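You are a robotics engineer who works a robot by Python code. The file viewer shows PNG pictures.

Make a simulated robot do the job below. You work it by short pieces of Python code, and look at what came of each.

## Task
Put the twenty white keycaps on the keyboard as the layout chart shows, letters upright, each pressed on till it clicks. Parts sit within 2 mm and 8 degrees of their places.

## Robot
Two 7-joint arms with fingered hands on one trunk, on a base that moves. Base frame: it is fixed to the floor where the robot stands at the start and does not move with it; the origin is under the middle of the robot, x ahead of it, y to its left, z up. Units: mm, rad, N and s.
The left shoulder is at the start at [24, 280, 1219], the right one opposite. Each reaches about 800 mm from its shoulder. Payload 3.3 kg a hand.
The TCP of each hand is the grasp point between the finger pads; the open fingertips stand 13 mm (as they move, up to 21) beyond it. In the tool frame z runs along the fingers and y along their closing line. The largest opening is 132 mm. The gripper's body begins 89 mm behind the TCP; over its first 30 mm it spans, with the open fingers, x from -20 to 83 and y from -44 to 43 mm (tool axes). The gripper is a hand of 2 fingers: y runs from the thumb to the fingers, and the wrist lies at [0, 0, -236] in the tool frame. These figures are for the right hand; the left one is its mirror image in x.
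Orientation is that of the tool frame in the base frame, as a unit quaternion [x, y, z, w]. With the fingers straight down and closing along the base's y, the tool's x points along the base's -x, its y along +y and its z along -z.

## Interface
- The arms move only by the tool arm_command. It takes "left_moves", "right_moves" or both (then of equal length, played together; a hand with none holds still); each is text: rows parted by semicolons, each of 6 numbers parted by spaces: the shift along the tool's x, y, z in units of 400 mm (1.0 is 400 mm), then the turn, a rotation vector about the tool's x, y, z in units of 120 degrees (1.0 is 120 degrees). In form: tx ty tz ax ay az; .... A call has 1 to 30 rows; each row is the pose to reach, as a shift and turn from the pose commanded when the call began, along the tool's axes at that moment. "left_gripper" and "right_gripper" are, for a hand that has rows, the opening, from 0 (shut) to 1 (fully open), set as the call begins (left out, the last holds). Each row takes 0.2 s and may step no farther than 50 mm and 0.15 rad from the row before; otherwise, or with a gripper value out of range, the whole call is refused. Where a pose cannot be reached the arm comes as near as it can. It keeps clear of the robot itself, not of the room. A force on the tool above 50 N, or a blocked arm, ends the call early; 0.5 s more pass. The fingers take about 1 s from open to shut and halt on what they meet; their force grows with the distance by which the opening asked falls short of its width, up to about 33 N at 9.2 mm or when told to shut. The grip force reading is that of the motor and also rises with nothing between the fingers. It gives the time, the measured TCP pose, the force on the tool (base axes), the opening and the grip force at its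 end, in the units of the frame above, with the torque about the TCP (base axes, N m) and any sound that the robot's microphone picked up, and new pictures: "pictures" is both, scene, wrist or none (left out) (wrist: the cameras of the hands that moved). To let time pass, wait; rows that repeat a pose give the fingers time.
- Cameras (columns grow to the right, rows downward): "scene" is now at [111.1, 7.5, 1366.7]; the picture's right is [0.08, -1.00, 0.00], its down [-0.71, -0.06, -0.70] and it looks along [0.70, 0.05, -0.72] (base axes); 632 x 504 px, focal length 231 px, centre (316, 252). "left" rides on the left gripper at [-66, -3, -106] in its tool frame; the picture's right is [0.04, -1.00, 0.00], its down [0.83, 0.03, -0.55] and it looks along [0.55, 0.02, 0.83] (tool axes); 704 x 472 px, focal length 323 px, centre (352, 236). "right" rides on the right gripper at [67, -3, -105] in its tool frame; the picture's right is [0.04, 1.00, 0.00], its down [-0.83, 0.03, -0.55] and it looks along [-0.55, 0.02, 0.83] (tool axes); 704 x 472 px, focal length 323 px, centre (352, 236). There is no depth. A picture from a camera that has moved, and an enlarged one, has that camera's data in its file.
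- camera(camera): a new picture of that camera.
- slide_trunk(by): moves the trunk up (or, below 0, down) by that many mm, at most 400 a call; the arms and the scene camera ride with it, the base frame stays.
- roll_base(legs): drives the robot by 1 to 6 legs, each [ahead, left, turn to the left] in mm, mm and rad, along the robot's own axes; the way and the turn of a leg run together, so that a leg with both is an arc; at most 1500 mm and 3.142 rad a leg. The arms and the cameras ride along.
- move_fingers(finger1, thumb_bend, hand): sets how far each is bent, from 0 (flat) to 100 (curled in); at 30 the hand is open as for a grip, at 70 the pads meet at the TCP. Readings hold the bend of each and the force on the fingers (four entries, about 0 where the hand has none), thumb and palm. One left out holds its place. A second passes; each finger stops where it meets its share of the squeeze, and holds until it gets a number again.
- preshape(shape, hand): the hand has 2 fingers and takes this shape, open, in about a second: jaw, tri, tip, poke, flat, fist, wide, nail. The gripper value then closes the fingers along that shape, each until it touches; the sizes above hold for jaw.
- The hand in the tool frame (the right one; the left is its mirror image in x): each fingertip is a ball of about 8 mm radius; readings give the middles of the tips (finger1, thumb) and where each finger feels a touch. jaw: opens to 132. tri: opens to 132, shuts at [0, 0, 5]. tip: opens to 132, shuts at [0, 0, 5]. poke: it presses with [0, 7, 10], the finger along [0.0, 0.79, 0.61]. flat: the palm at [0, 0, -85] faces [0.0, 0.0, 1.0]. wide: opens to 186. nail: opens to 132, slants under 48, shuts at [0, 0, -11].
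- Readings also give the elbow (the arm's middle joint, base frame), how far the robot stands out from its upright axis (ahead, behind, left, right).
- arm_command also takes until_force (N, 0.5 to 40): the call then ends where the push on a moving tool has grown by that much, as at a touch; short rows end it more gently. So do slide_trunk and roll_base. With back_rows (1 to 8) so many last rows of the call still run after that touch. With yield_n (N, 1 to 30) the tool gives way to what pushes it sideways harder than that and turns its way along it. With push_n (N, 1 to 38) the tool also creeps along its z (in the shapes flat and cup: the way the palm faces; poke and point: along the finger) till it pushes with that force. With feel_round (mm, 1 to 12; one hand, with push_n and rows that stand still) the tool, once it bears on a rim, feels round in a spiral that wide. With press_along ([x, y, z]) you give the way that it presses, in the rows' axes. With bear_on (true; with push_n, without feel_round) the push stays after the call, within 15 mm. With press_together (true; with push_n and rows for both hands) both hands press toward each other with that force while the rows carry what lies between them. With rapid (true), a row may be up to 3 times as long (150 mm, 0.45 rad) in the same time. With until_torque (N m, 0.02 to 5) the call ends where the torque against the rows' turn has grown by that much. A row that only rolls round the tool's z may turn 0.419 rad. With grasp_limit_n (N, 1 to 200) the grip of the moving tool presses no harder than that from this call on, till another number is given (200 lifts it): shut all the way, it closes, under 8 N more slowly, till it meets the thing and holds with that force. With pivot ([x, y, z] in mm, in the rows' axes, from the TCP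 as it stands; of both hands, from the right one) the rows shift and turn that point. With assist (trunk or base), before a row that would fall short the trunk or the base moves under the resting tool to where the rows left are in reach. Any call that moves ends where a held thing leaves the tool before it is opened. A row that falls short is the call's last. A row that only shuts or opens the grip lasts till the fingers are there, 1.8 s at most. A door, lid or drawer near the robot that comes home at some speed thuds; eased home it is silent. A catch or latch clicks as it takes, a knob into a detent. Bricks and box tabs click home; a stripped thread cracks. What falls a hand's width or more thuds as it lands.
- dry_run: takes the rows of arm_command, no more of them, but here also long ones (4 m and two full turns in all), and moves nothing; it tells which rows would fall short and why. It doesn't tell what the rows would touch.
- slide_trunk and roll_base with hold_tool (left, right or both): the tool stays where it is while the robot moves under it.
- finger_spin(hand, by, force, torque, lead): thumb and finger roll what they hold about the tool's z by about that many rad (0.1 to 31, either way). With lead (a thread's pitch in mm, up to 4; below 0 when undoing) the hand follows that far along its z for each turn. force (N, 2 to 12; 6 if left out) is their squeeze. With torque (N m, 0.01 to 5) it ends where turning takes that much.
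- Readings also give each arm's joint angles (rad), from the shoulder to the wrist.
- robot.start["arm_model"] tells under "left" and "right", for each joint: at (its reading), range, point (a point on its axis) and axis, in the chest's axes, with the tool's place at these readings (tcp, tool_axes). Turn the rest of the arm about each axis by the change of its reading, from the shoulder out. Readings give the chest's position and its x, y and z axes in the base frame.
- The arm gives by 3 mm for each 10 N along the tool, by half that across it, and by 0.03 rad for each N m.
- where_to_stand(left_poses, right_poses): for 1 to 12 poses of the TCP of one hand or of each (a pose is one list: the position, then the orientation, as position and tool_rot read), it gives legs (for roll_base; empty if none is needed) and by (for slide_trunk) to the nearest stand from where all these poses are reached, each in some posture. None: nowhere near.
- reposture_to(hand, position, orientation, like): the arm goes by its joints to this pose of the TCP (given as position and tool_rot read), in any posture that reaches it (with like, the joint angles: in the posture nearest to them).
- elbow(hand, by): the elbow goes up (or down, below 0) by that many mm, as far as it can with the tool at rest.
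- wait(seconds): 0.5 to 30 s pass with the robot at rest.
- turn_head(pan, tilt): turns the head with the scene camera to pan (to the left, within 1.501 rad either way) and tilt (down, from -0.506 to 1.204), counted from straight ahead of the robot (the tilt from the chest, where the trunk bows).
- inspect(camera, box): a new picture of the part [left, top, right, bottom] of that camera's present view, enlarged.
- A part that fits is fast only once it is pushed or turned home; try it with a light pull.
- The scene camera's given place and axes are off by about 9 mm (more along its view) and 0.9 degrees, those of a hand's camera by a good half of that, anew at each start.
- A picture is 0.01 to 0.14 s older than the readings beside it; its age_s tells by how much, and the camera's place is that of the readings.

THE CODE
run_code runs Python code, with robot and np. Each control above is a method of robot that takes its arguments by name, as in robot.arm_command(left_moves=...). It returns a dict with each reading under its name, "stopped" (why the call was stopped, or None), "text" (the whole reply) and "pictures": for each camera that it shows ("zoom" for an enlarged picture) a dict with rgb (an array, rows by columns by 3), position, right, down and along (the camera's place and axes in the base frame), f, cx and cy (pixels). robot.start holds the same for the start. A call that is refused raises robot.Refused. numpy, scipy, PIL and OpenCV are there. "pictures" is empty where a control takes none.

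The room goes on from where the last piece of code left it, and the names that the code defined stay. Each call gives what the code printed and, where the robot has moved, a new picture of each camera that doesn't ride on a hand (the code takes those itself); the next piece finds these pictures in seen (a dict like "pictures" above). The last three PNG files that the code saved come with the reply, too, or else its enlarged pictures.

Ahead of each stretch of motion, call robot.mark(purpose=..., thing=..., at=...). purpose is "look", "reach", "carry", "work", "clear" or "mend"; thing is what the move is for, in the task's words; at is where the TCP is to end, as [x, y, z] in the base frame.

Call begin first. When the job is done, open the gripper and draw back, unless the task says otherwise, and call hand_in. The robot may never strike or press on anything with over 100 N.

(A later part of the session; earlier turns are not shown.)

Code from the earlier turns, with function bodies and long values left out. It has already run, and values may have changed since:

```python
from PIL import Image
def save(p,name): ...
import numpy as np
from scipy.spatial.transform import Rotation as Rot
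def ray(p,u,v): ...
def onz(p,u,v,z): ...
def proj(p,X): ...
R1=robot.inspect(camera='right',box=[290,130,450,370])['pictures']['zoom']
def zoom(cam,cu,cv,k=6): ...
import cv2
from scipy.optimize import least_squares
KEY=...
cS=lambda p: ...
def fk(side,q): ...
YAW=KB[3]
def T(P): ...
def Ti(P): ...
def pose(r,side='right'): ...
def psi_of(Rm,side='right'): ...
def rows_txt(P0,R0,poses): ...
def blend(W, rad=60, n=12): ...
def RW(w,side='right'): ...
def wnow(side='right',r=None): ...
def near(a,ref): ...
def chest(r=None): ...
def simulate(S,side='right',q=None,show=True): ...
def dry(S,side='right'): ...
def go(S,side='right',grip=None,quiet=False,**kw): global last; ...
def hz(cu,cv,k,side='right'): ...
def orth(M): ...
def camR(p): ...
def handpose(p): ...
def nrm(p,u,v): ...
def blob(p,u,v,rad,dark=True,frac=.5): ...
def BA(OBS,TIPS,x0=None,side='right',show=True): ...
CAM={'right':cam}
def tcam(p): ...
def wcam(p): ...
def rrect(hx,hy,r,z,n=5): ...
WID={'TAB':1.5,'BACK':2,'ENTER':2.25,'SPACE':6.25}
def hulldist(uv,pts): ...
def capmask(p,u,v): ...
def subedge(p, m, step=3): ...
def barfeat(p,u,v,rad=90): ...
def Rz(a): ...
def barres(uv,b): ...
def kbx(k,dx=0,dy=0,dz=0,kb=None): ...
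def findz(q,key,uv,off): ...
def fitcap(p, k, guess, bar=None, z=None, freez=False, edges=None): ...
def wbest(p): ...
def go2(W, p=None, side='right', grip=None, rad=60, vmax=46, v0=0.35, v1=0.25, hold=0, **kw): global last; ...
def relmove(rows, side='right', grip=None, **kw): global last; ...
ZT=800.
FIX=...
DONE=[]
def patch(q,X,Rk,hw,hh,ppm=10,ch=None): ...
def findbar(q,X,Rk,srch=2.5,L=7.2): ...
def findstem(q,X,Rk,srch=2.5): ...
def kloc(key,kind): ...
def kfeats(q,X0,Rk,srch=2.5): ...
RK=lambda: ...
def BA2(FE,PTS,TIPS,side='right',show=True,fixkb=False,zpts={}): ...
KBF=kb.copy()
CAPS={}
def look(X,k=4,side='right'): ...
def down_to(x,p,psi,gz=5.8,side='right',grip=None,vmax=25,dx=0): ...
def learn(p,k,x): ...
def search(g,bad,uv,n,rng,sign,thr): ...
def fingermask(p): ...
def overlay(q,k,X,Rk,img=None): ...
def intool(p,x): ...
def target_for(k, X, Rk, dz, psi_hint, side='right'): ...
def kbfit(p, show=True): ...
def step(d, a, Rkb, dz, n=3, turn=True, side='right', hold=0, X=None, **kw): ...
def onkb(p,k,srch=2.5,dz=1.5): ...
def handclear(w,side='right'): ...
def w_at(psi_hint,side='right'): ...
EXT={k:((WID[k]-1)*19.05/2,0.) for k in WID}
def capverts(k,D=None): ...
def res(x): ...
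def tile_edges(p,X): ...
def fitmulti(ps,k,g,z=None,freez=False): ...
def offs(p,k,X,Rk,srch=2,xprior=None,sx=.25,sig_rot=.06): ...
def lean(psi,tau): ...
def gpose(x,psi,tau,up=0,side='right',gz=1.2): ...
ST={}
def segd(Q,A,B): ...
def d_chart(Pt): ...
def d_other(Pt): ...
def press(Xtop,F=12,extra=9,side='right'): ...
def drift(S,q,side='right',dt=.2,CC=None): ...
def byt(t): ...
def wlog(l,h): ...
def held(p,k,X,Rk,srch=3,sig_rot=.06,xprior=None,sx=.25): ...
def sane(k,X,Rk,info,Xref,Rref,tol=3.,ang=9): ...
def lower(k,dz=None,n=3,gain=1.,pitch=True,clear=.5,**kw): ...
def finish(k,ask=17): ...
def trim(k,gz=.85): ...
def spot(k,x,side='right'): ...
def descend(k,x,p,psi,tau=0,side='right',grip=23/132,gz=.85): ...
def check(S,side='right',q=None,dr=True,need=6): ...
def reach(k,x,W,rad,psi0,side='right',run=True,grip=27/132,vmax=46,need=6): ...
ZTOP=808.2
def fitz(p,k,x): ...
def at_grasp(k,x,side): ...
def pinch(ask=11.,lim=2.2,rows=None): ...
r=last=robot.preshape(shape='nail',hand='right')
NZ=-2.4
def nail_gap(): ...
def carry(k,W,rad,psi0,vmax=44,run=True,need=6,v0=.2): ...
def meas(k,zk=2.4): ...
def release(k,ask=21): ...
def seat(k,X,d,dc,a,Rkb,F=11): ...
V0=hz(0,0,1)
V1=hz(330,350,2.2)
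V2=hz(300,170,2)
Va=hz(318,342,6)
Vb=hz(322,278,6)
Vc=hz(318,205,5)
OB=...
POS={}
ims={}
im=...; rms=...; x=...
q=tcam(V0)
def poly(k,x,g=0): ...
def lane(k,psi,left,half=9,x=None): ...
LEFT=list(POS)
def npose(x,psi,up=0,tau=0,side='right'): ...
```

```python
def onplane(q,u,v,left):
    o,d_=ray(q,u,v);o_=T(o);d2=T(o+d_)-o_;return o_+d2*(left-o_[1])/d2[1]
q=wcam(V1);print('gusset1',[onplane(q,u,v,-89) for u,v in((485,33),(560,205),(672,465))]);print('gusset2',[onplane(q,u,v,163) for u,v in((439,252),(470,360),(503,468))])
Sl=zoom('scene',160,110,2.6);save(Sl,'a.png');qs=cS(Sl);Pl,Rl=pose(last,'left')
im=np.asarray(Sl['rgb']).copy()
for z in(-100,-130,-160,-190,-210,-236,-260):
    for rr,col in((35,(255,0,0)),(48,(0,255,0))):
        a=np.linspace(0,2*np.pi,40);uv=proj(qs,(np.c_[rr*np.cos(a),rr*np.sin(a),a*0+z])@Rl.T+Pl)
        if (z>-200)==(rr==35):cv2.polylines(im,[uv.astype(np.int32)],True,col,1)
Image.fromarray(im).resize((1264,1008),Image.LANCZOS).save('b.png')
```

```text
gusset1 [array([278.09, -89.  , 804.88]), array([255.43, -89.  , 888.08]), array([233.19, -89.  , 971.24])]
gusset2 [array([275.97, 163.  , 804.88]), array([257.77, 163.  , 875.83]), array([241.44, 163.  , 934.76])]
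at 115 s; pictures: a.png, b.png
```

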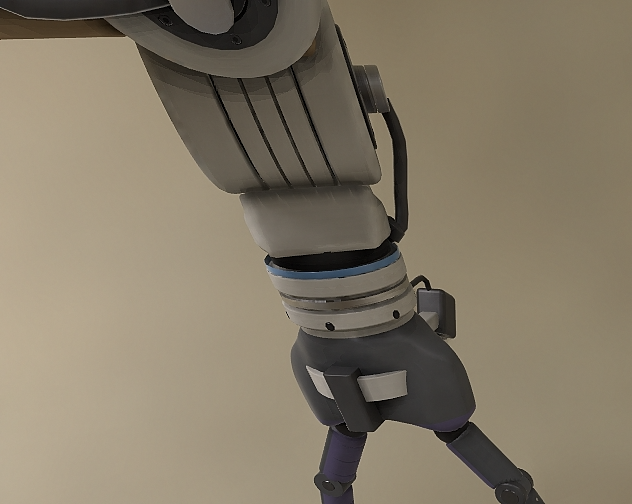

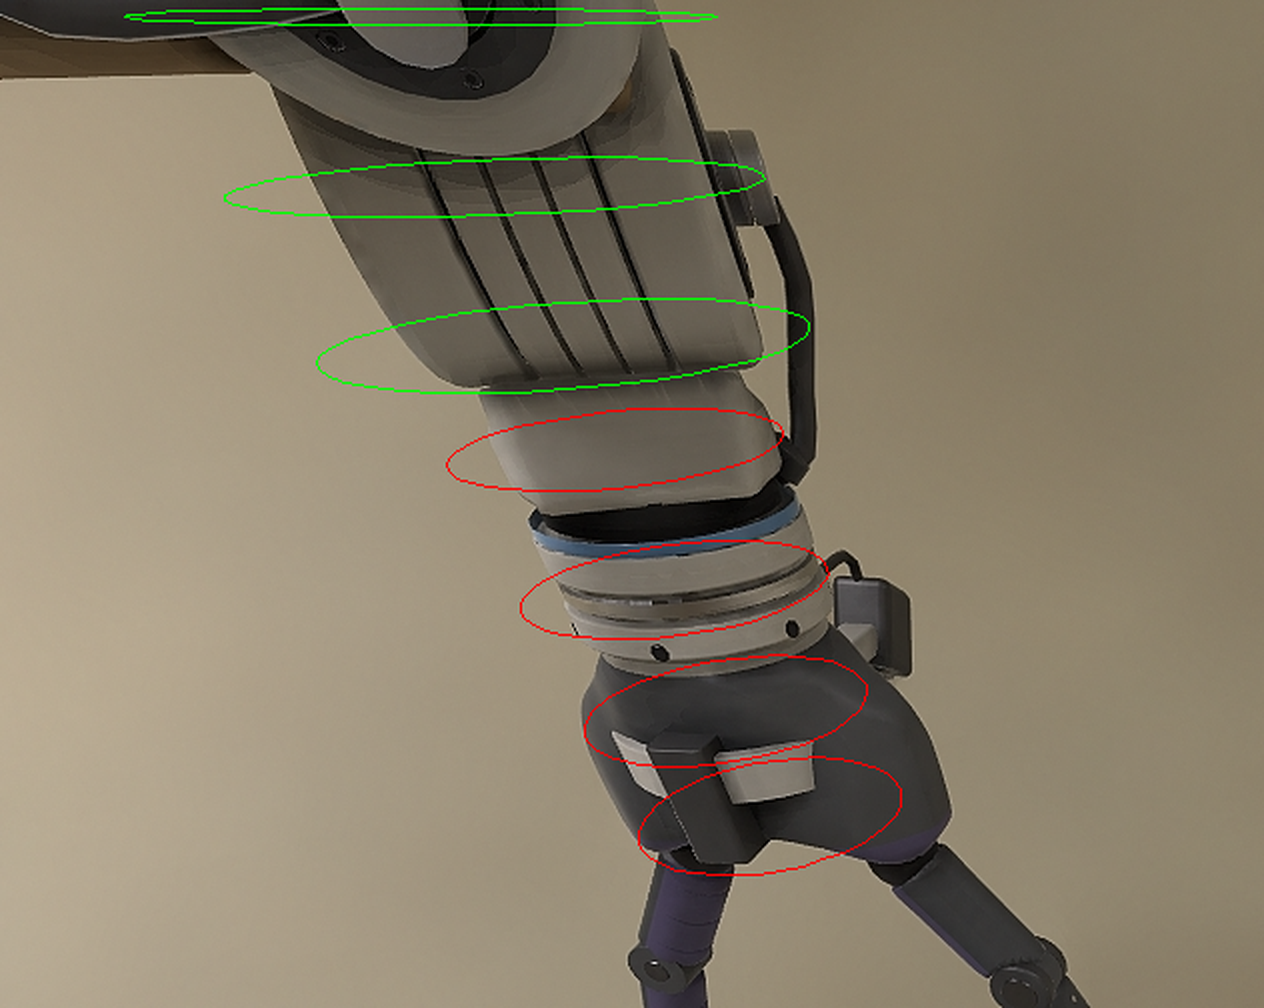

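```python
def d_chart(Pt):
    Pt=np.atleast_2d(Pt);Q=Pt[:,[0,2]];A,B,Cc,G0,G1=np.array([94,800.]),np.array([245,1067.]),np.array([290,803.]),np.array([280,803.]),np.array([221,1025.])
    dy=lambda a,b:np.maximum(0,np.maximum(a-Pt[:,1],Pt[:,1]-b))
    d1=np.hypot(np.minimum(np.minimum(segd(Q,A,B),segd(Q,A+[5,-2],B+[4,-3])),segd(Q,A,Cc)+4),dy(-171,249))
    f=(Q[:,1]-800)/225;ins=(f>=0)&(f<=1)&(Q[:,0]>94+127*f)&(Q[:,0]<280-59*f)
    d2=np.where(ins,0,np.minimum(segd(Q,G0,G1),segd(Q,A,B)))
    return np.minimum(d1,np.hypot(d2,np.minimum(dy(-90,-84),dy(161,167))))
HAND=[((0,s*21,-11),9) for s in(1,-1)]+[((0,s*41,-19),12) for s in(1,-1)]+[((0,s*54,-52),14) for s in(1,-1)]+[((0,s*42,-70),12) for s in(1,-1)]+[((0,s*22,-105),24) for s in(1,-1)]+[((0,0,-135),32),((0,0,-160),32),((0,0,-185),34),((0,0,-212),41),((0,0,-236),42)]+[((68,-3,-112),21),((45,-3,-140),16),((-22,0,-122),13)]
def armpts(side,q,Cc,cc):
    p,Rm,pts,ax=fk(side,q);W=pts@Cc.T+cc;out=[];rad=[]
    for i,j,r0,r1 in((1,3,62,60),(3,4,56,48),(4,5,48,42)):
        for t in np.linspace(0,1,7):out.append(T(W[i]*(1-t)+W[j]*t));rad.append(r0+(r1-r0)*t)
    return np.array(out),np.array(rad),W
ACC=[.35,.3]
def sample(W,rad=60,vmax=46,wmax=.14,v0=.35,v1=.25):
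    B=blend(W,rad);d=np.diff(B,axis=0)
    ds=np.maximum(np.linalg.norm(d[:,:3],axis=1)/vmax,np.linalg.norm(d[:,3:],axis=1)/wmax);s=np.r_[0,np.cumsum(ds)];L=s[-1]
    for n in range(1,200):
        i=np.arange(n);st=np.minimum(1,np.minimum(v0+min(ACC[0],v0*1.1)*i,v1+min(ACC[1],v1*1.3)*(n-1-i)))
        if st.sum()>=L:break
    ss=np.cumsum(st)*L/st.sum()
    return np.array([[np.interp(v,s,B[:,k]) for k in range(6)] for v in ss])
def ndown(k,psi,tau=0,side='right',grip=26/132,off=(0,0)):
    x=ST['x'];psi=x[2]+np.pi/2*np.round((psi-x[2])/(np.pi/2));wg=npose(x,psi,-.3,tau,side);ST.update(psi=psi,tau=tau,k=k,side=side)
    r=go2([wg],p=ST['H'],side=side,grip=grip,vmax=16,v0=.6,v1=.14);return nlook(k)
def nlook(k):
    side=ST['side'];x=ST['x'];Hg=hz(352,240,4.5 if k not in WID else 3.2,side);xg,xs,rms,im=fitz(Hg,k,x)
    xl=xs.copy();o=wcam(Hg)['position'];xl[[0,1,3]]=o+(xs[[0,1,3]]-o)*(xg[3]-o[2])/(xs[3]-o[2]);learn(Hg,k,xl);X,Rk=intool(Hg,xl)
    f=last[side+'_finger forces'];print('  cap in tool',X,'yaw',round(np.degrees(near(xl[2]-psi_of(handpose(Hg)[1],side),0)),1),'rms',round(rms,2),'z by size',round(xs[3],1),'tips',last[side+'_fingertips'],f)
    Image.fromarray(im).save('a.png');ST.update(X=X,Rk=Rk,Hg=Hg,xg=xl);assert rms<1.3 and abs(xs[3]-ZTOP)<3;return X
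def npinch(k,lim=4.,ask=0):
    side=ST['side'];X=ST['X'];f=last[side+'_finger forces'];ty=np.mean([t[1] for t in last[side+'_fingertips']])
    sx=X[0] if abs(X[0])>1.2 else 0
    if min(f[0],f[4])<.3 or sx:
        r=relmove([[sx,X[1] if abs(X[1])>1 else 0,max(0,X[2]+10.6)*.6]]*3,side=side,push_n=2.5);print('  set down',r[side+'_finger forces']);nlook(k)
    r=relmove([[0,0,0]]*2,side=side,grip=ask/132,grasp_limit_n=lim,push_n=2.5);f=r[side+'_finger forces'];print('  tips',r[side+'_fingertips'],r.get(side+'_touch'),f)
    A1=hz(352,240,4.5 if k not in WID else 3.2,side);X,Rk,info,im=held(A1,k,ST['X'],ST['Rk'],sig_rot=.04,xprior=None);print('  in hand',X,np.degrees(Rot.from_matrix(Rk@ST['Rk'].T).as_rotvec()),info);Image.fromarray(im).save('b.png')
    sane(k,X,Rk,info,ST['X'],ST['Rk'],3.5,7);ST.update(X=X,Rk=Rk,Xg=X.copy(),A=A1)
    assert min(f[0],f[4])>2 and X[2]<-9.3,'poor pinch'
x=POS['G'];psi=near(x[2],np.radians(260))
x=reach('G',x,[npose(x,psi,28)],[30],psi,grip=27/132,vmax=36)
ndown('G',psi);npinch('G')
```

```text
rows 6 hand to chart 50 at 0 to wall 32 | sim q [ 0.65  1.36 -1.61  1.34 -0.6   0.02 -0.51] elbow [ 209.61 -310.19 1295.1 ] arm clear 51 max err 0.0
    every row is in reach
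t 117.1 stop None pos [ 799.6 -177.4  828.3] T [ 307.94 -245.96  828.3 ] F [-0.7, -0.2, -0.3] open 26.5 grip 0.1
    ["right joints allow a turn about the tool's z of: [3.665, -2.618]"]
    n 6 err [ 1.17 -1.58  2.7 ] [0.04 0.25 0.05] q [ 0.63  1.38 -1.59  1.36 -0.6   0.02 -0.52] elbow [ 204.25 -312.76 1299.  ]
  cap [ 799.03 -175.8    -1.9   808.29] -108.9 z by size 808.5 rms 0.24
t 118.5 stop None pos [ 799.5 -174.8  796.9] T [ 307.59 -243.39  796.9 ] F [0.2, 1.4, 1.7] open 26.2 grip 0.1
    ["right joints allow a turn about the tool's z of: [3.665, -2.793]"]
    n 5 err [ 0.47  1.   -0.4 ] [0.11 0.03 0.16] q [ 0.63  1.27 -1.68  1.22 -0.52  0.06 -0.46] elbow [ 208.57 -291.53 1277.5 ]
  cap in tool [  1.14  -0.15 -10.91] yaw -0.2 rms 0.18 z by size 808.3 tips [[0.0, 20.2, -10.5], [0.5, -21.6, -11.9]] [0.9, 0.1, 0.0, 0.1, 0.1, 0.1]
t 119.4 stop None pos [ 800.  -175.1  796.9] T [ 308.11 -243.64  796.9 ] F [0.4, 1.6, 2.5] open 26.1 grip 0.1
    ["right joints allow a turn about the tool's z of: [6.283, -2.793]"]
  set down [1.7, 0.1, 0.0, 0.0, 1.0, 0.1]
  cap in tool [  0.92   0.41 -10.93] yaw -0.2 rms 0.19 z by size 808.3 tips [[0.0, 20.2, -10.5], [-0.4, -21.0, -10.3]] [1.7, 0.1, 0.0, 0.0, 1.0, 0.1]
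t 120.3 stop None pos [ 801.6 -175.6  796.3] T [ 309.76 -243.97  796.3 ] F [-0.1, 0.0, 4.0] open 12.3 grip 3.6
    ["right joints allow a turn about the tool's z of: [6.283, -2.793]"]
  tips [[0.8, 12.8, -10.1], [-0.9, -15.9, -10.6]] [[1.0, 10.5, -5.3], [-1.2, -11.6, -4.8]] [4.1, 0.1, 0.0, 0.1, 3.8, 0.1]
  in hand [  0.15  -0.67 -10.41] [-0.08 -0.53  0.33] (198, 110, 0.2, [-0.01, 0.19], 1.0)
at 120 s; pictures: scene, c.png, a.png, b.png
```

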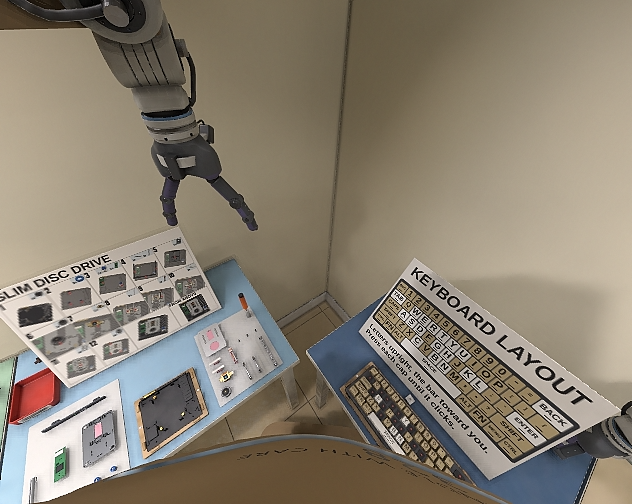

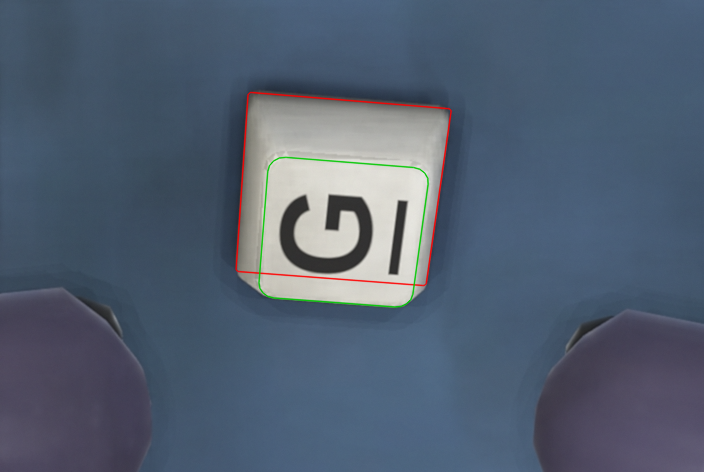

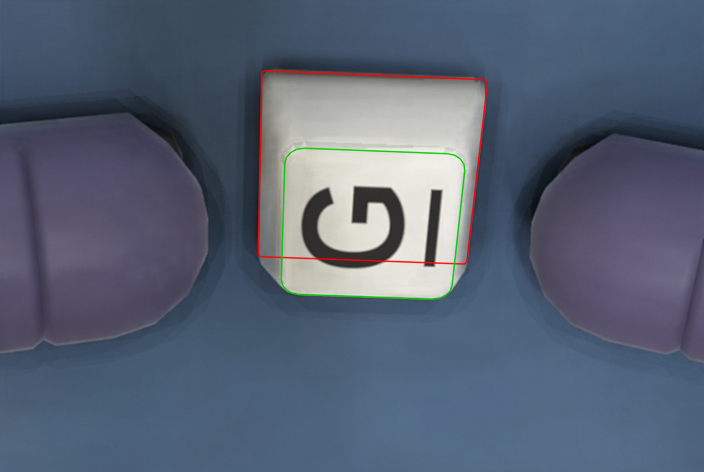

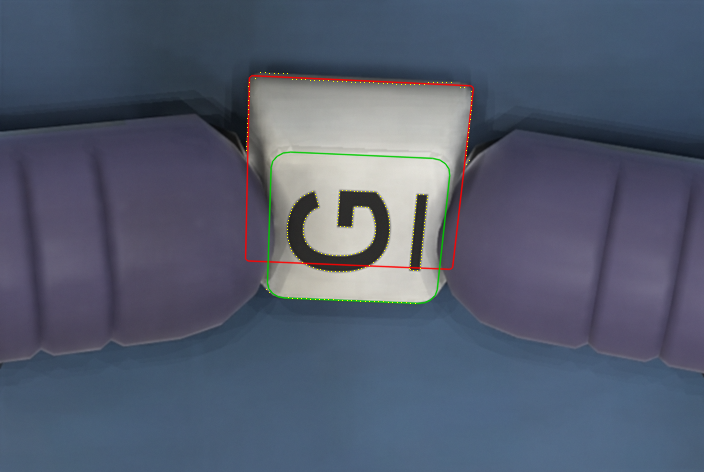

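```python
def carry(k,W,rad,psi0,vmax=26,run=True,need=6,v0=.2,end=True):
    side=ST['side'];w=w_at(psi0,side);S=sample([w]+list(W),rad=rad,vmax=vmax,v0=v0);check(S,side,need=need);print('    swing',drift(np.vstack([w,S]),last[side+'_joint angles'],side))
    if not run:return
    assert ST['ok'] and W[-1][2]>833 and (np.abs(W[-1][4:]).max()<.2 or not end),'path not ok'
    robot.mark(purpose='carry',thing='keycap '+k,at=[float(v) for v in kbx(k,dz=4)])
    r=go2(W,p=ST['A'],side=side,rad=rad,vmax=vmax,psi0=psi0,v0=v0);print('  tips',r[side+'_fingertips'],r.get(side+'_touch'),r[side+'_finger forces']);assert not r['stopped']
    if end:return meas(k)
    A1=hz(352,240,4.5 if k not in WID else 3.2,side);X,Rk,info,im=held(A1,k,ST['X'],ST['Rk'],xprior=ST['Xg'][0],sx=.3);print('  in hand',X,'creep',round((X-ST['X'])@[.85,0,.52]/.52,2),np.degrees(Rot.from_matrix(Rk@ST['Rk'].T).as_rotvec()),info)
    Image.fromarray(im).save('b.png');sane(k,X,Rk,info,ST['X'],ST['Rk'],4,15);ST.update(X=X,Rk=Rk,A=A1)
def aim(k,psi_hint):
    X=ST['X']+[0,0,.5];return target_for(k,X,ST['Rk'],15.5,psi_hint,ST['side'])
w=w_at(psi);wt=aim('G',np.radians(265))
W=[[w[0],w[1],848,w[3],0,0],[*Ti([60,-240,856]),wt[3],0,0],[wt[0],wt[1],856,wt[3],wt[4],wt[5]],wt]
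d=carry('G',W,[28,110,18],w[3])
```

```text
rows 25 hand to chart 24 at 13 to wall 46 | sim q [ 0.84  0.46 -1.7   1.89 -1.33 -0.76  0.67] elbow [ 170.57  -83.8  1181.81] arm clear 33 max err 0.0
    every row is in reach
    swing [  3.44 124.68 235.03]
t 126.3 stop None pos [521.5 125.1 837.9] T [  1.25  27.5  837.9 ] F [0.2, -0.9, 0.0] open 11.6 grip 3.9
    ["right joints allow a turn about the tool's z of: [2.269, -4.014]"]
    n 24 err [-0.34  4.26 -1.  ] [-0.22  0.13  0.1 ] q [ 1.01  0.41 -1.96  1.92 -1.15 -0.68  0.76] elbow [ 179.77  -51.7  1213.  ]
  tips [[-0.2, 12.4, -10.4], [-0.4, -14.2, -11.8]] [[-0.8, 5.9, -9.2], [-0.1, -8.1, -10.1]] [2.3, 0.1, 0.0, 0.0, 2.4, 0.1]
  kb feats 9 shift [-0.69  0.55  0.25] [ 0.27  0.05 -0.  ] res 0.15
  in hand [  0.51  -0.88 -10.05] creep 0.95 [-0.29  0.85 -0.17] (176, 110, 0.24, [0.02, -1.13], 0.93) 
  from seat (right, back, up) [-2.31 -0.8  14.81] turn [-0.62 -0.79 -0.01]
at 126 s; pictures: scene, b.png
```

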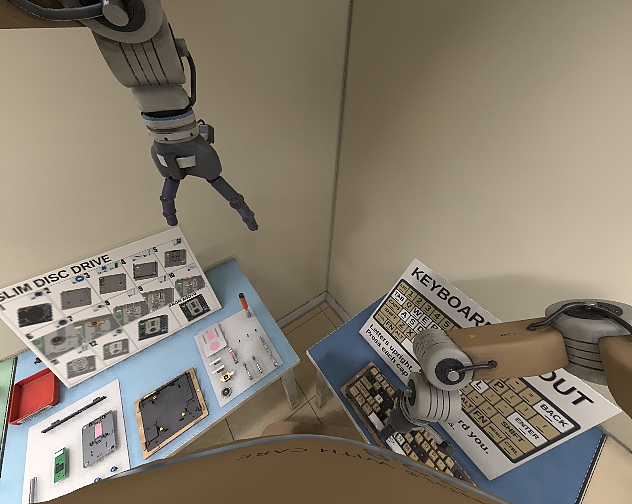

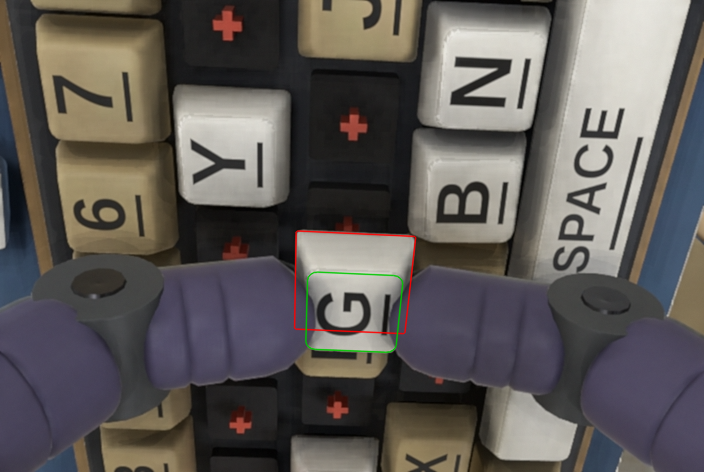

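```python
def place(k,tol=.6,ask=20):
    for i in range(4):
        d=ST['d'];gap=d[2]+nail_gap()-8.2;f=last[ST['side']+'_finger forces']
        if np.abs(d[:2]).max()<tol and .2<gap<2.4 and abs(ST['a'][2])<1.5:break
        lower(k,n=3 if gap>4 else 1,clear=1.5 if gap>4 else 1.1)
    else:raise RuntimeError('not lined up')
    print('  gap',round(gap,1));finish(k,ask)
place('G')
```

```text
aim dz 9.3 shift [ 2.26 -0.82  5.53] turn [ 0.    0.   -0.01]
t 127.1 stop None pos [521.6 120.1 831.5] T [  1.84  22.54 831.5 ] F [-0.9, -0.6, 0.2] open 11.6 grip 2.9
    ["right joints allow a turn about the tool's z of: [2.443, -4.014]"]
  tips [[-0.2, 12.4, -10.4], [-0.4, -14.2, -11.8]] [[0.7, 5.6, -10.0], [0.2, -8.8, -10.5]] [2.2, 0.0, 0.0, 0.1, 2.3, 0.0]
  kb feats 12 shift [-1.05 -0.67 -0.37] [-0.04  0.1   0.02] res 0.16
  in hand [  0.52  -0.88 -10.06] creep 0.01 [-0.1   0.04 -0.01] (176, 109, 0.24, [0.02, -1.12], 0.93) 
  from seat (right, back, up) [2.   0.51 8.48] turn [-0.41 -0.84  0.02]
  aim dz 8.8 shift [-2.    0.49 -0.36] turn [-0.   -0.    0.02]
t 127.6 stop None pos [522.2 122.3 831. ] T [  2.22  24.79 831.  ] F [-0.1, 0.1, 0.9] open 11.6 grip 4.1
    ["right joints allow a turn about the tool's z of: [2.443, -4.014]"]
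  tips [[-0.2, 12.4, -10.4], [-0.4, -14.2, -11.8]] [[-0.6, 6.1, -9.8], [-0.2, -9.6, -9.8]] [2.2, 0.1, 0.0, 0.0, 2.3, 0.0]
  kb feats 11 shift [-1.08  0.27  0.54] [0.01 0.13 0.07] res 0.17
  in hand [  0.53  -0.89 -10.08] creep 0.0 [0.05 0.06 0.01] (176, 110, 0.25, [0.03, -1.0], 0.94) 
  from seat (right, back, up) [-0.42  0.33  8.09] turn [-0.4  -0.9  -0.01]
  gap 0.3
t 128.6 stop None pos [522.1 122.4 831.1] T [  2.11  24.88 831.1 ] F [0.0, 0.8, 0.3] open 19.2 grip 0.2
    ["right joints allow a turn about the tool's z of: [2.443, -4.014]"]
  tips [[0.2, 17.1, -11.0], [0.8, -18.9, -12.4]] None
  kb feats 8 shift [-0.99  0.29  0.55] [0.1  0.01 0.05] res 0.13
  in tool [ 1.39 -0.38 -2.72] (198, 155, 0.13, [-0.18, -0.66], 1.0) | top from seat [ 0.17 -0.24  0.9 ] if centred [ 0.02 -0.25  0.66] turn [ 0.08 -0.67  0.11]
t 129.1 stop None pos [523.1 121.4 834.8] T [  3.21  23.98 834.8 ] F [-0.7, 0.2, 0.2] open 19.9 grip 0.0
    ["right joints allow a turn about the tool's z of: [2.443, -4.014]"]
t 132.1 stop stopped in row 8 (right hand): the force on the tool changed by as much as was asked; the commanded pose now lies on the row's line, as far along as the tool got pos [521.9 120.3 829.2] T [  2.12  22.77 829.2 ] F [0.1, 0.4, 2.9] open 0.0 grip 15.1
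    ["right joints allow a turn about the tool's z of: [2.443, -3.84]", 'heard: snap', "stopped in row 8 (right hand): the force on the tool changed by as much as was asked; the commanded pose now lies on the row's line, as far along as the tool got"]
  tips [[0.3, 3.1, -12.4], [-0.1, -7.2, -13.5]] None
  CLICK G 6
at 132 s; pictures: scene, b.png, a.png
```

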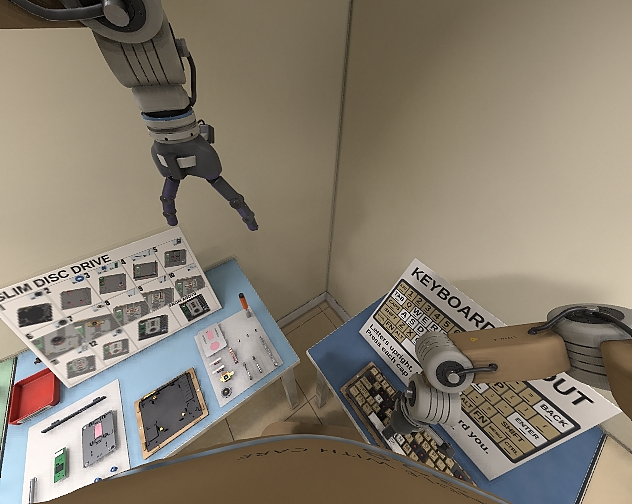

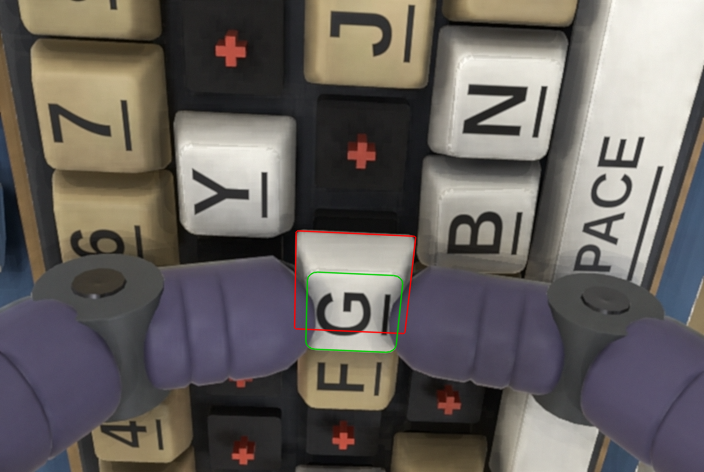

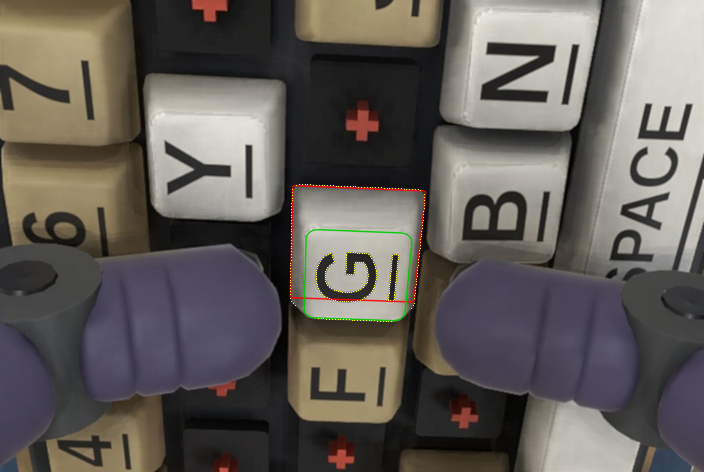

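```python
LEFT.remove('G')
def npinch(k,lim=4.,ask=0,tolrot=7):
    side=ST['side'];X=ST['X'];f=last[side+'_finger forces']
    sx=X[0] if abs(X[0])>1.8 else 0
    if (max(f[0],f[4])<.3 and X[2]>-10.2) or sx:
        r=relmove([[sx,X[1] if abs(X[1])>1 else 0,max(0,X[2]+10.6)*.8]]*2,side=side,push_n=2.5);print('  set down',r[side+'_finger forces']);nlook(k)
    r=relmove([[0,0,0]]*2,side=side,grip=ask/132,grasp_limit_n=lim,push_n=2.5);f=r[side+'_finger forces'];print('  tips',r[side+'_fingertips'],r.get(side+'_touch'),f)
    A1=hz(352,240,4.5 if k not in WID else 3.2,side);R0_=ST['Rk']
    if tolrot>7:
        ya=np.arctan2(R0_[1,0],R0_[0,0]);R0_=Rz(np.round(ya/(np.pi/2))*np.pi/2-ya)@R0_
    X,Rk,info,im=held(A1,k,ST['X'],R0_,sig_rot=.04,xprior=None);print('  in hand',X,np.degrees(Rot.from_matrix(Rk@R0_.T).as_rotvec()),info);Image.fromarray(im).save('b.png')
    sane(k,X,Rk,info,ST['X'],R0_,3.5,7);ST.update(X=X,Rk=Rk,Xg=X.copy(),A=A1)
    assert min(f[0],f[4])>2 and X[2]<-9.1,'poor pinch'
x=POS['BACK'];psi=near(x[2]+np.pi/2,np.radians(265));w=w_at(psi)
W=[[w[0],w[1],868,w[3],0,0],[*Ti([60,-245,868]),psi,0,0],[*Ti([325,-245,860]),psi,0,0],npose(x,psi,30)]
x=reach('BACK',x,W,[22,100,45],psi,grip=45/132)
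ndown('BACK',psi,grip=45/132)
```

```text
rows 16 hand to chart 35 at 6 to wall 20 | sim q [ 0.96  1.2  -1.87  1.22 -0.68  0.07 -0.59] elbow [ 227.98 -260.99 1286.4 ] arm clear 41 max err 0.0
    every row is in reach
t 136.5 stop None pos [ 833.4 -117.8  828. ] T [ 335.67 -183.31  828.  ] F [-0.1, -0.6, 0.2] open 43.5 grip 0.0
    ["right joints allow a turn about the tool's z of: [3.84, -2.618]"]
    n 16 err [0.73 0.74 0.4 ] [ 0.01 -0.26 -0.23] q [ 0.97  1.22 -1.87  1.25 -0.68  0.05 -0.59] elbow [ 225.17 -263.45 1290.2 ]
  cap [ 832.09 -118.66   -3.26  808.02] -187.0 z by size 807.6 rms 0.42
t 137.9 stop None pos [ 832.7 -119.8  797.4] T [ 335.18 -185.37  797.4 ] F [-0.5, 0.0, 0.0] open 43.5 grip 0.1
    ["right joints allow a turn about the tool's z of: [6.283, -2.618]"]
    n 5 err [ 0.61 -1.14  0.1 ] [0.24 0.1  0.24] q [ 0.88  1.13 -1.87  1.1  -0.6   0.12 -0.6 ] elbow [ 222.29 -245.65 1264.2 ]
  cap in tool [ -1.81  -0.85 -10.67] yaw -90.4 rms 0.49 z by size 807.8 tips [[-0.8, 29.5, -11.0], [0.7, -31.1, -11.8]] [0.4, 0.1, 0.0, 0.0, 0.1, 0.0]
at 138 s; pictures: scene, c.png, a.png
```

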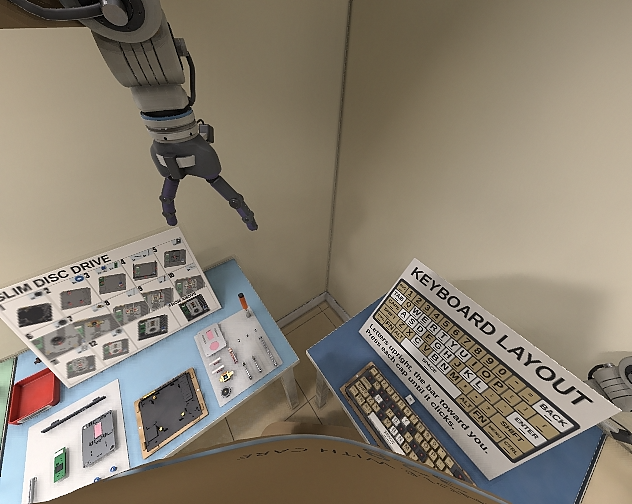

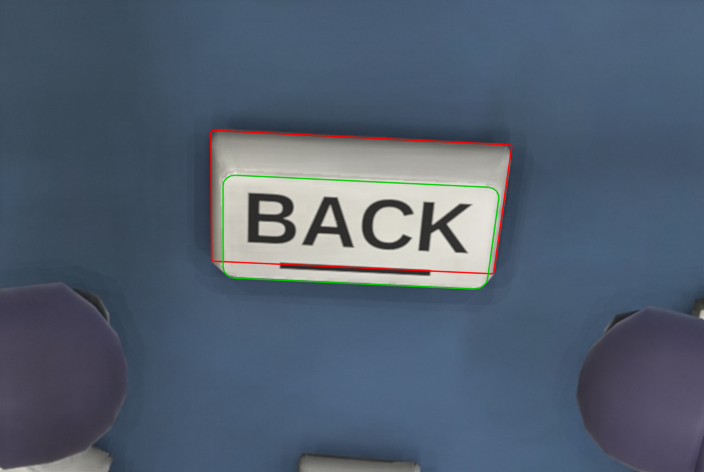

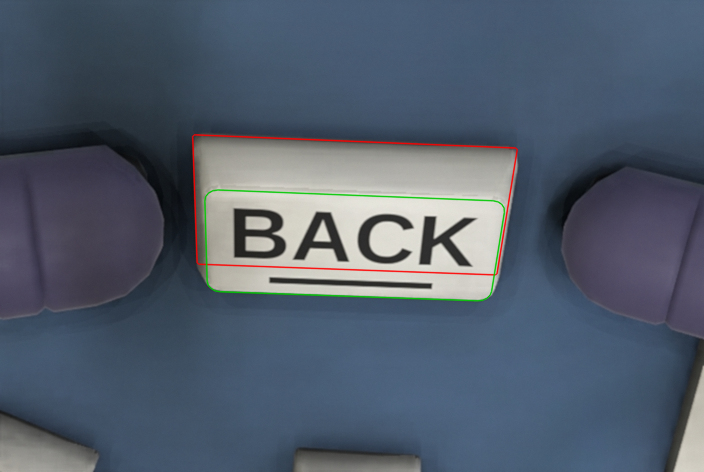

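```python
npinch('BACK')
w=w_at(psi);wt=aim('BACK',2*np.pi)
W=[[w[0],w[1],846,w[3],0,0],[*Ti([310,-250,850]),w[3],0,0],[*Ti([120,-250,856]),w[3]+.35,0,0],[*Ti([40,-215,856]),wt[3]-.6,0,0],[wt[0],wt[1],856,wt[3],wt[4],wt[5]],wt]
d=carry('BACK',W,[25,50,50,40,18],w[3],need=12)
```

```text
t 138.6 stop None pos [ 832.5 -118.6  796. ] T [ 334.86 -184.19  796.  ] F [-1.3, -0.5, 2.8] open 43.7 grip 0.1
    ["right joints allow a turn about the tool's z of: [6.283, -2.618]"]
  set down [2.1, 0.0, 0.1, 0.1, 1.8, 0.0]
  cap in tool [ -1.11  -0.91 -11.07] yaw -90.4 rms 0.62 z by size 807.6 tips [[0.0, 31.0, -10.6], [0.7, -31.1, -11.8]] [2.1, 0.0, 0.1, 0.1, 1.8, 0.0]
t 139.5 stop None pos [ 833.  -118.3  796.7] T [ 335.33 -183.85  796.7 ] F [-1.0, 1.1, 2.0] open 33.3 grip 4.1
    ["right joints allow a turn about the tool's z of: [6.283, -2.618]"]
  tips [[-0.3, 23.0, -10.7], [-0.1, -26.1, -12.1]] [[0.8, 17.9, -5.1], [0.7, -24.2, -4.8]] [1.1, 0.1, 0.0, 0.0, 0.9, 0.0]
  in hand [ -0.13  -0.37 -10.94] [-0.27 -0.14 -0.31] (557, 212, 0.13, [-0.03, 0.94], 1.0)
Traceback (most recent call last):
  File "code98", line 2, in <module>
    npinch('BACK')
    ~~~~~~^^^^^^^^
  File "code97", line 14, in npinch
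    assert min(f[0],f[4])>2 and X[2]<-9.1,'poor pinch'
           ^^^^^^^^^^^^^^^^^^^^^^^^^^^^^^
AssertionError: poor pinch
at 140 s; pictures: scene, a.png, b.png
```

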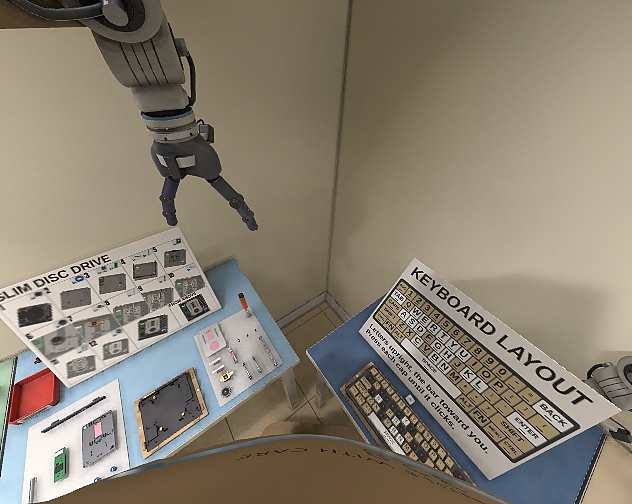

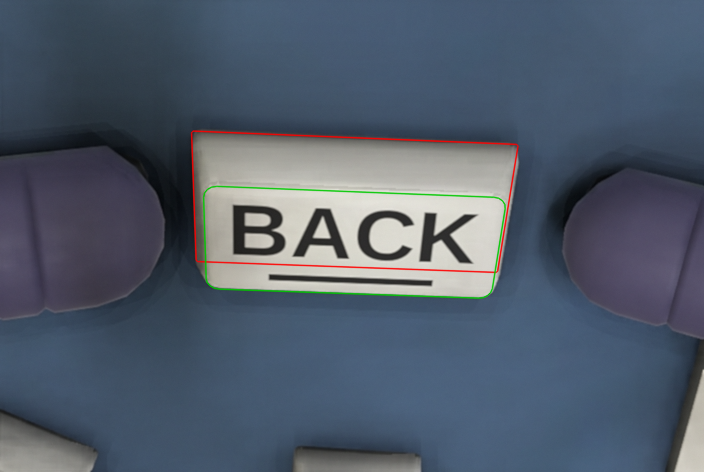

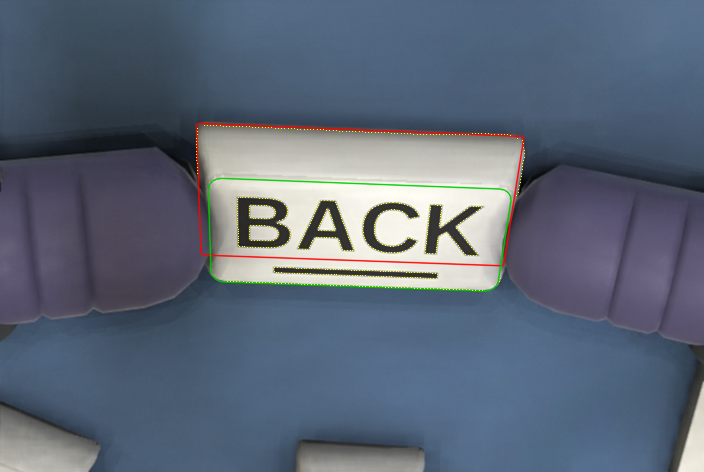

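```python
npinch('BACK',lim=5)
w=w_at(psi);wt=aim('BACK',2*np.pi)
W=[[w[0],w[1],846,w[3],0,0],[*Ti([310,-250,850]),w[3],0,0],[*Ti([120,-250,856]),w[3]+.35,0,0],[*Ti([40,-215,856]),wt[3]-.6,0,0],[wt[0],wt[1],856,wt[3],wt[4],wt[5]],wt]
d=carry('BACK',W,[25,50,50,40,18],w[3],need=12)
```

```text
t 140.3 stop None pos [ 832.  -118.   796.2] T [ 334.3  -183.65  796.2 ] F [-0.1, 0.8, 1.6] open 31.0 grip 4.9
    ["right joints allow a turn about the tool's z of: [6.283, -2.618]"]
  tips [[0.4, 22.3, -11.2], [-0.1, -25.7, -12.4]] [[0.0, 17.0, -7.5], [-0.7, -18.8, -5.0]] [4.0, 0.0, 0.0, 0.0, 4.7, 0.0]
  in hand [ -0.19  -0.54 -10.73] [-0.07 -0.01 -0.19] (557, 207, 0.13, [-0.03, 1.0], 1.0)
rows 24 hand to chart 13 at 0 to wall 21 | sim q [ 0.85  0.98 -2.08  2.18 -0.67 -0.91 -1.42] elbow [ 219.74 -220.5  1236.22] arm clear 39 max err 0.0
    every row is in reach
    swing [-73.95 -42.66 173.58]
t 145.4 stop None pos [547.  -25.6 837.4] T [  41.55 -119.93  837.4 ] F [0.1, 0.3, -0.1] open 29.7 grip 4.8
    ["right joints allow a turn about the tool's z of: [4.538, -1.745]"]
    n 24 err [ 0.08  4.73 -1.17] [-0.07  0.25 -0.  ] q [ 0.83  0.99 -2.07  2.19 -0.65 -0.92 -1.44] elbow [ 216.19 -220.73 1236.5 ]
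  tips [[0.4, 22.3, -11.2], [-0.1, -25.7, -12.4]] [[0.4, 16.0, -8.6], [0.4, -18.7, -3.3]] [4.0, 0.0, 0.0, 0.0, 3.9, 0.1]
  kb feats 4 shift [-0.18 -0.98  0.07] [-0.03  0.06  0.04] res 0.06
  in hand [-0.09 -0.4  -9.75] creep 1.14 [ 0.42 -0.17 -0.21] (557, 210, 0.19, [0.05, -1.05], 0.98) 
  from seat (right, back, up) [-3.37 -0.66 13.85] turn [-0.21  0.76  0.16]
at 145 s; pictures: scene, b.png
```

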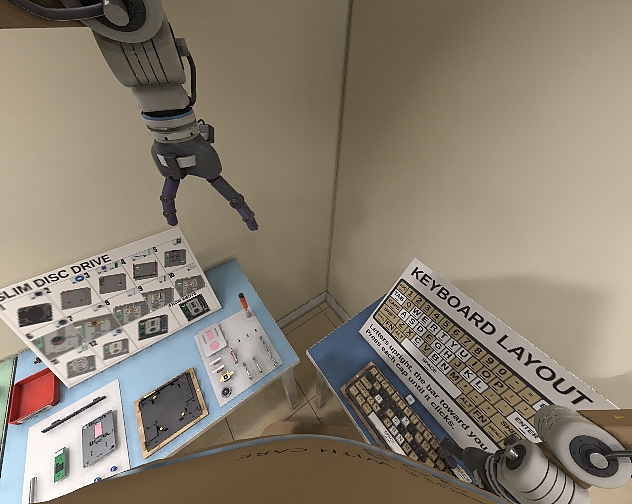

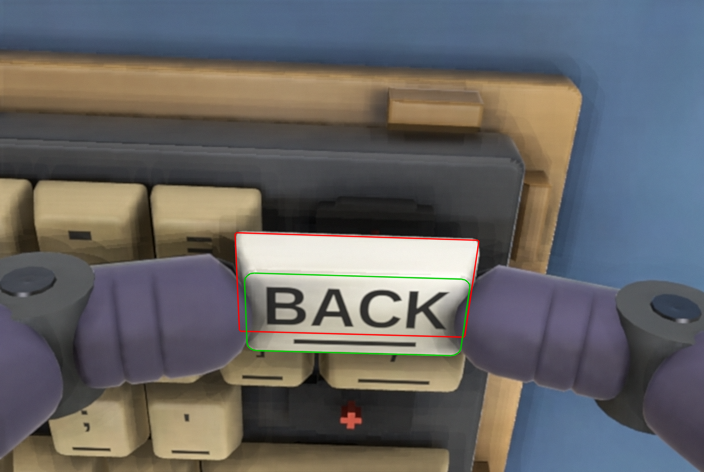

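```python
def kbfit(p,show=True):
    side=p['side'];Ph,Rh=handpose(p);X0=Rh.T@(KBF[:3]-Ph);R0_=Rh.T@RK();full=tcam(p|dict(f=323.4,cx=352,cy=236))
    uv=proj(full,np.array([X0+R0_@kloc(k,'b') for k in FIX+list(KEY)]));ps=[p];F=[(p,)+f for f in kfeats(tcam(p),X0,R0_)]
    for cu,cv in((150,130),(554,130),(352,100),(352,350),(150,330),(554,330)):
        if len(F)>=14:break
        if ((np.abs(uv[:,0]-cu)<135)&(np.abs(uv[:,1]-cv)<90)).sum()>=3:
            p2=hz(cu,cv,2.4,side);have={f[1] for f in F};F+=[(p2,)+f for f in kfeats(tcam(p2),X0,R0_) if f[0] not in have]
    L=np.array([kloc(f[1],f[2]) for f in F]);N=np.array([nrm(f[0],*f[3]) for f in F]);c=R0_.T@(np.array([0,0,0.])-X0);cp,Rc_=CAM[side]
    def res(x):
        R_=Rot.from_rotvec(x[3:]).as_matrix()@R0_;Y=((L-c)@R_.T+X0+R0_@c+x[:3]-cp)@Rc_
        return np.r_[((Y[:,:2]/Y[:,2:]-N)*776/.25).ravel(),x[3:]/np.radians(.15),x[:3]/1.]
    s=least_squares(res,np.zeros(6),loss='soft_l1',x_scale=[1,1,1,.01,.01,.01]);R_=Rot.from_rotvec(s.x[3:]).as_matrix()@R0_
    if show:print('  kb feats',len(F),'shift',s.x[:3],np.degrees(s.x[3:]),'res',round(.25*np.median(np.abs(s.fun[:-6])),2))
    return X0+R0_@c+s.x[:3]-R_@c,R_,F
meas('BACK');place('BACK',ask=39)
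```

```text
kb feats 12 shift [-0.31 -1.04  0.27] [-0.02 -0.03  0.  ] res 0.07
  in hand [-0.09 -0.4  -9.75] creep 0.0 [ 0. -0.  0.] (557, 210, 0.19, [0.05, -1.05], 1.0) 
  from seat (right, back, up) [-3.32 -0.55 14.06] turn [-0.13  0.75  0.12]
  aim dz 9.0 shift [0.54 3.36 5.04] turn [-0.    0.    0.12]
t 146.3 stop None pos [546.9 -32.4 831.7] T [  42.12 -126.71  831.7 ] F [0.1, 0.8, -0.7] open 29.7 grip 4.8
    ["right joints allow a turn about the tool's z of: [4.538, -1.571]"]
  tips [[0.4, 22.3, -11.2], [-0.1, -25.7, -12.4]] [[-1.1, 15.6, -8.9], [0.1, -18.9, -5.0]] [4.0, 0.0, 0.0, 0.0, 4.0, 0.1]
  kb feats 10 shift [-0.8   0.29  0.39] [-0.07  0.07 -0.13] res 0.14
  in hand [-0.09 -0.4  -9.73] creep 0.02 [0.02 0.01 0.  ] (557, 211, 0.2, [0.05, -1.04], 1.0) 
  from seat (right, back, up) [1.82 0.9  8.7 ] turn [-0.18  0.85 -0.1 ]
  aim dz 8.6 shift [-0.91 -1.81  0.12] turn [ 0.  -0.  -0.1]
t 147.5 stop None pos [547.1 -30.9 833.1] T [  42.18 -125.19  833.1 ] F [-0.1, 0.5, 0.4] open 29.7 grip 5.2
    ["right joints allow a turn about the tool's z of: [4.538, -1.571]"]
  tips [[0.4, 22.3, -11.2], [-0.1, -25.7, -12.4]] [[-0.2, 16.1, -9.0], [0.1, -18.6, -5.1]] [3.9, 0.1, 0.0, 0.1, 3.9, 0.0]
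  kb feats 13 shift [-0.74  0.94 -0.34] [ 0.01  0.06 -0.08] res 0.1
  in hand [-0.08 -0.4  -9.74] creep 0.01 [ 0.04 -0.    0.02] (557, 210, 0.2, [0.05, -1.07], 1.0) 
  from seat (right, back, up) [ 0.   -0.21  9.07] turn [-0.16  0.85 -0.  ]
  gap 1.6
t 148.5 stop None pos [547.1 -31.  833.1] T [  42.18 -125.29  833.1 ] F [0.5, 0.9, 0.8] open 37.1 grip 0.1
    ["right joints allow a turn about the tool's z of: [4.538, -1.571]"]
  tips [[-0.3, 28.0, -11.0], [-0.4, -27.6, -11.6]] None
  kb feats 12 shift [-0.99  0.77 -0.46] [ 0.02  0.05 -0.08] res 0.09
  in tool [-0.2  -0.95 -1.82] (557, 243, 0.15, [-0.11, -0.84], 1.0) | top from seat [-0.2  -0.01  1.04] if centred [-0.2  -0.01  1.04] turn [ 0.46 -0.41 -0.02]
t 148.9 stop None pos [545.8 -28.4 832.8] T [  40.63 -122.84  832.8 ] F [0.4, 0.7, -0.5] open 37.7 grip 0.2
    ["right joints allow a turn about the tool's z of: [4.538, -1.745]"]
t 152.4 stop stopped in row 8 (right hand): the force on the tool changed by as much as was asked; the commanded pose now lies on the row's line, as far along as the tool got pos [548.7 -30.4 829.6] T [  43.72 -124.54  829.6 ] F [0.6, 0.1, -0.1] open 0.0 grip 14.8
    ["right joints allow a turn about the tool's z of: [4.712, -1.571]", 'heard: snap', "stopped in row 8 (right hand): the force on the tool changed by as much as was asked; the commanded pose now lies on the row's line, as far along as the tool got"]
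  tips [[-0.3, 2.6, -11.4], [0.4, -6.8, -12.0]] None
  CLICK BACK 7
at 152 s; pictures: scene, b.png, a.png
```

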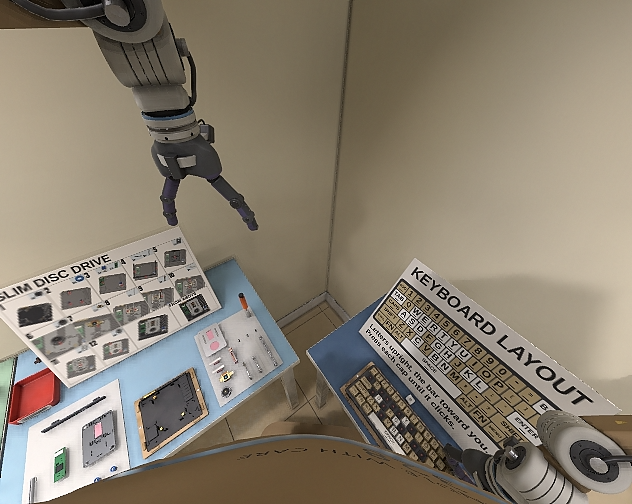

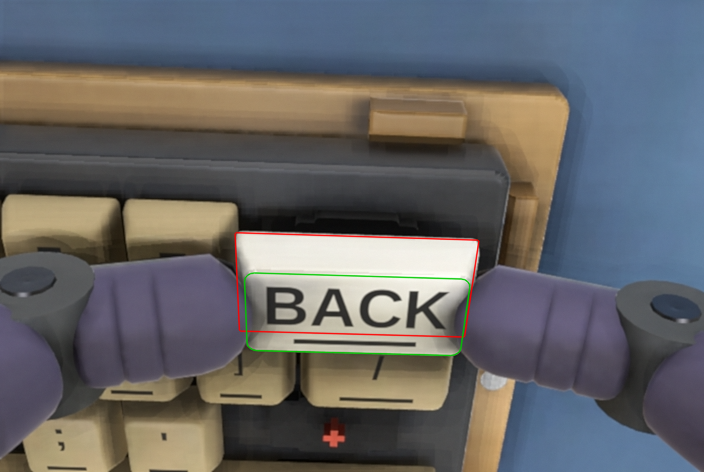

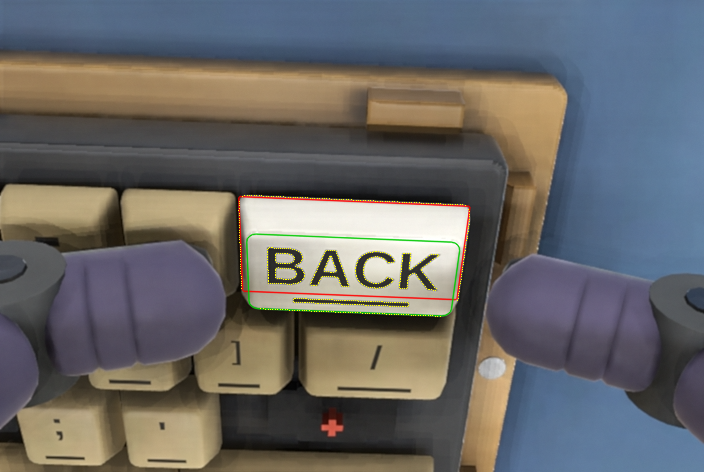

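```python
LEFT.remove('BACK')
def seat(k,X,d,dc,a,Rkb,F=11):
    side=ST['side'];assert np.abs(dc[:2]).max()<.8 and dc[2]<2.2 and np.abs(a).max()<4,'not on its stem'
    robot.mark(purpose='work',thing='keycap '+k,at=[float(v) for v in kbx(k,dz=3)])
    Xt=X-Rkb@(d-dc);Xt[1]+=1.;n=-Rkb[:,2];gap=(Xt-[0,0,NZ])@n;lat=Xt-[0,0,NZ]-gap*n;up=max(0,3.2-gap)
    py=np.degrees(np.arctan2(n[0],n[2]));rv=[0,py,0] if abs(py)>2.5 else [0,0,0]
    if up>.8:
        relmove([np.r_[lat-up*n,rv]],side=side,grasp_limit_n=15,pivot=[0,0,NZ]);lat=0*lat;gap+=up;n=Rot.from_rotvec(np.radians(rv)).inv().apply(n)
    zs=[0,0]+list(np.arange(max(gap,1.5),gap+10,1.6))
    r=relmove([lat+z*n for z in zs],side=side,grip=0,until_force=F,grasp_limit_n=15)
    if 'snap' in r['text'] or 'click' in r['text']:DONE.append(k);print('  CLICK',k,len(DONE))
    else:print('  NO CLICK')
def place(k,tol=.6,ask=20):
    for i in range(4):
        d=ST['d'];gap=d[2]+nail_gap()-8.2
        if np.abs(d[:2]).max()<tol and .2<gap<2.4 and abs(ST['a'][2])<1.5:break
        lower(k,n=3 if gap>4 else 1,clear=1.6 if gap>4 else 1.1,gain=.75 if gap>4 and np.abs(d[:2]).max()>2 else 1)
    else:raise RuntimeError('not lined up')
    print('  gap',round(gap,1));finish(k,ask)
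x=POS['W'];psi=near(x[2]+np.pi,np.radians(204));tau=np.radians(2.5);w=w_at(2*np.pi);print(lane('W',psi,LEFT),handclear(npose(x,psi,0,tau)))
W=[[w[0],w[1],866,w[3],0,0],[*Ti([70,-250,868]),np.radians(300),0,0],[*Ti([345,-250,860]),psi+.1,*lean(psi,tau)],npose(x,psi,28,tau)]
x=reach('W',x,W,[22,70,35],w[3])
```

```text
((52.3, 'R'), 99) (np.float64(63.61787855916889), np.float64(11.251984808667999))
rows 22 hand to chart 29 at 7 to wall 11 | sim q [ 0.85  1.23 -1.85  1.   -0.57  0.24  0.3 ] elbow [ 222.22 -273.41 1280.6 ] arm clear 17 max err 0.0
    every row is in reach
t 157.7 stop None pos [ 864.8 -180.6  824.9] T [ 373.14 -242.69  824.9 ] F [-0.1, -0.1, 0.1] open 25.6 grip 0.2
    ["right joints allow a turn about the tool's z of: [6.283, -3.491]"]
    n 22 err [ 0.36 -1.35 -0.7 ] [-0.14 -0.37 -0.28] q [ 0.85  1.25 -1.82  1.03 -0.58  0.21  0.3 ] elbow [ 218.49 -278.08 1284.1 ]
  cap [ 865.43 -178.97    0.42  808.19] 24.2 z by size 808.2 rms 0.29
at 158 s; pictures: scene, c.png
```

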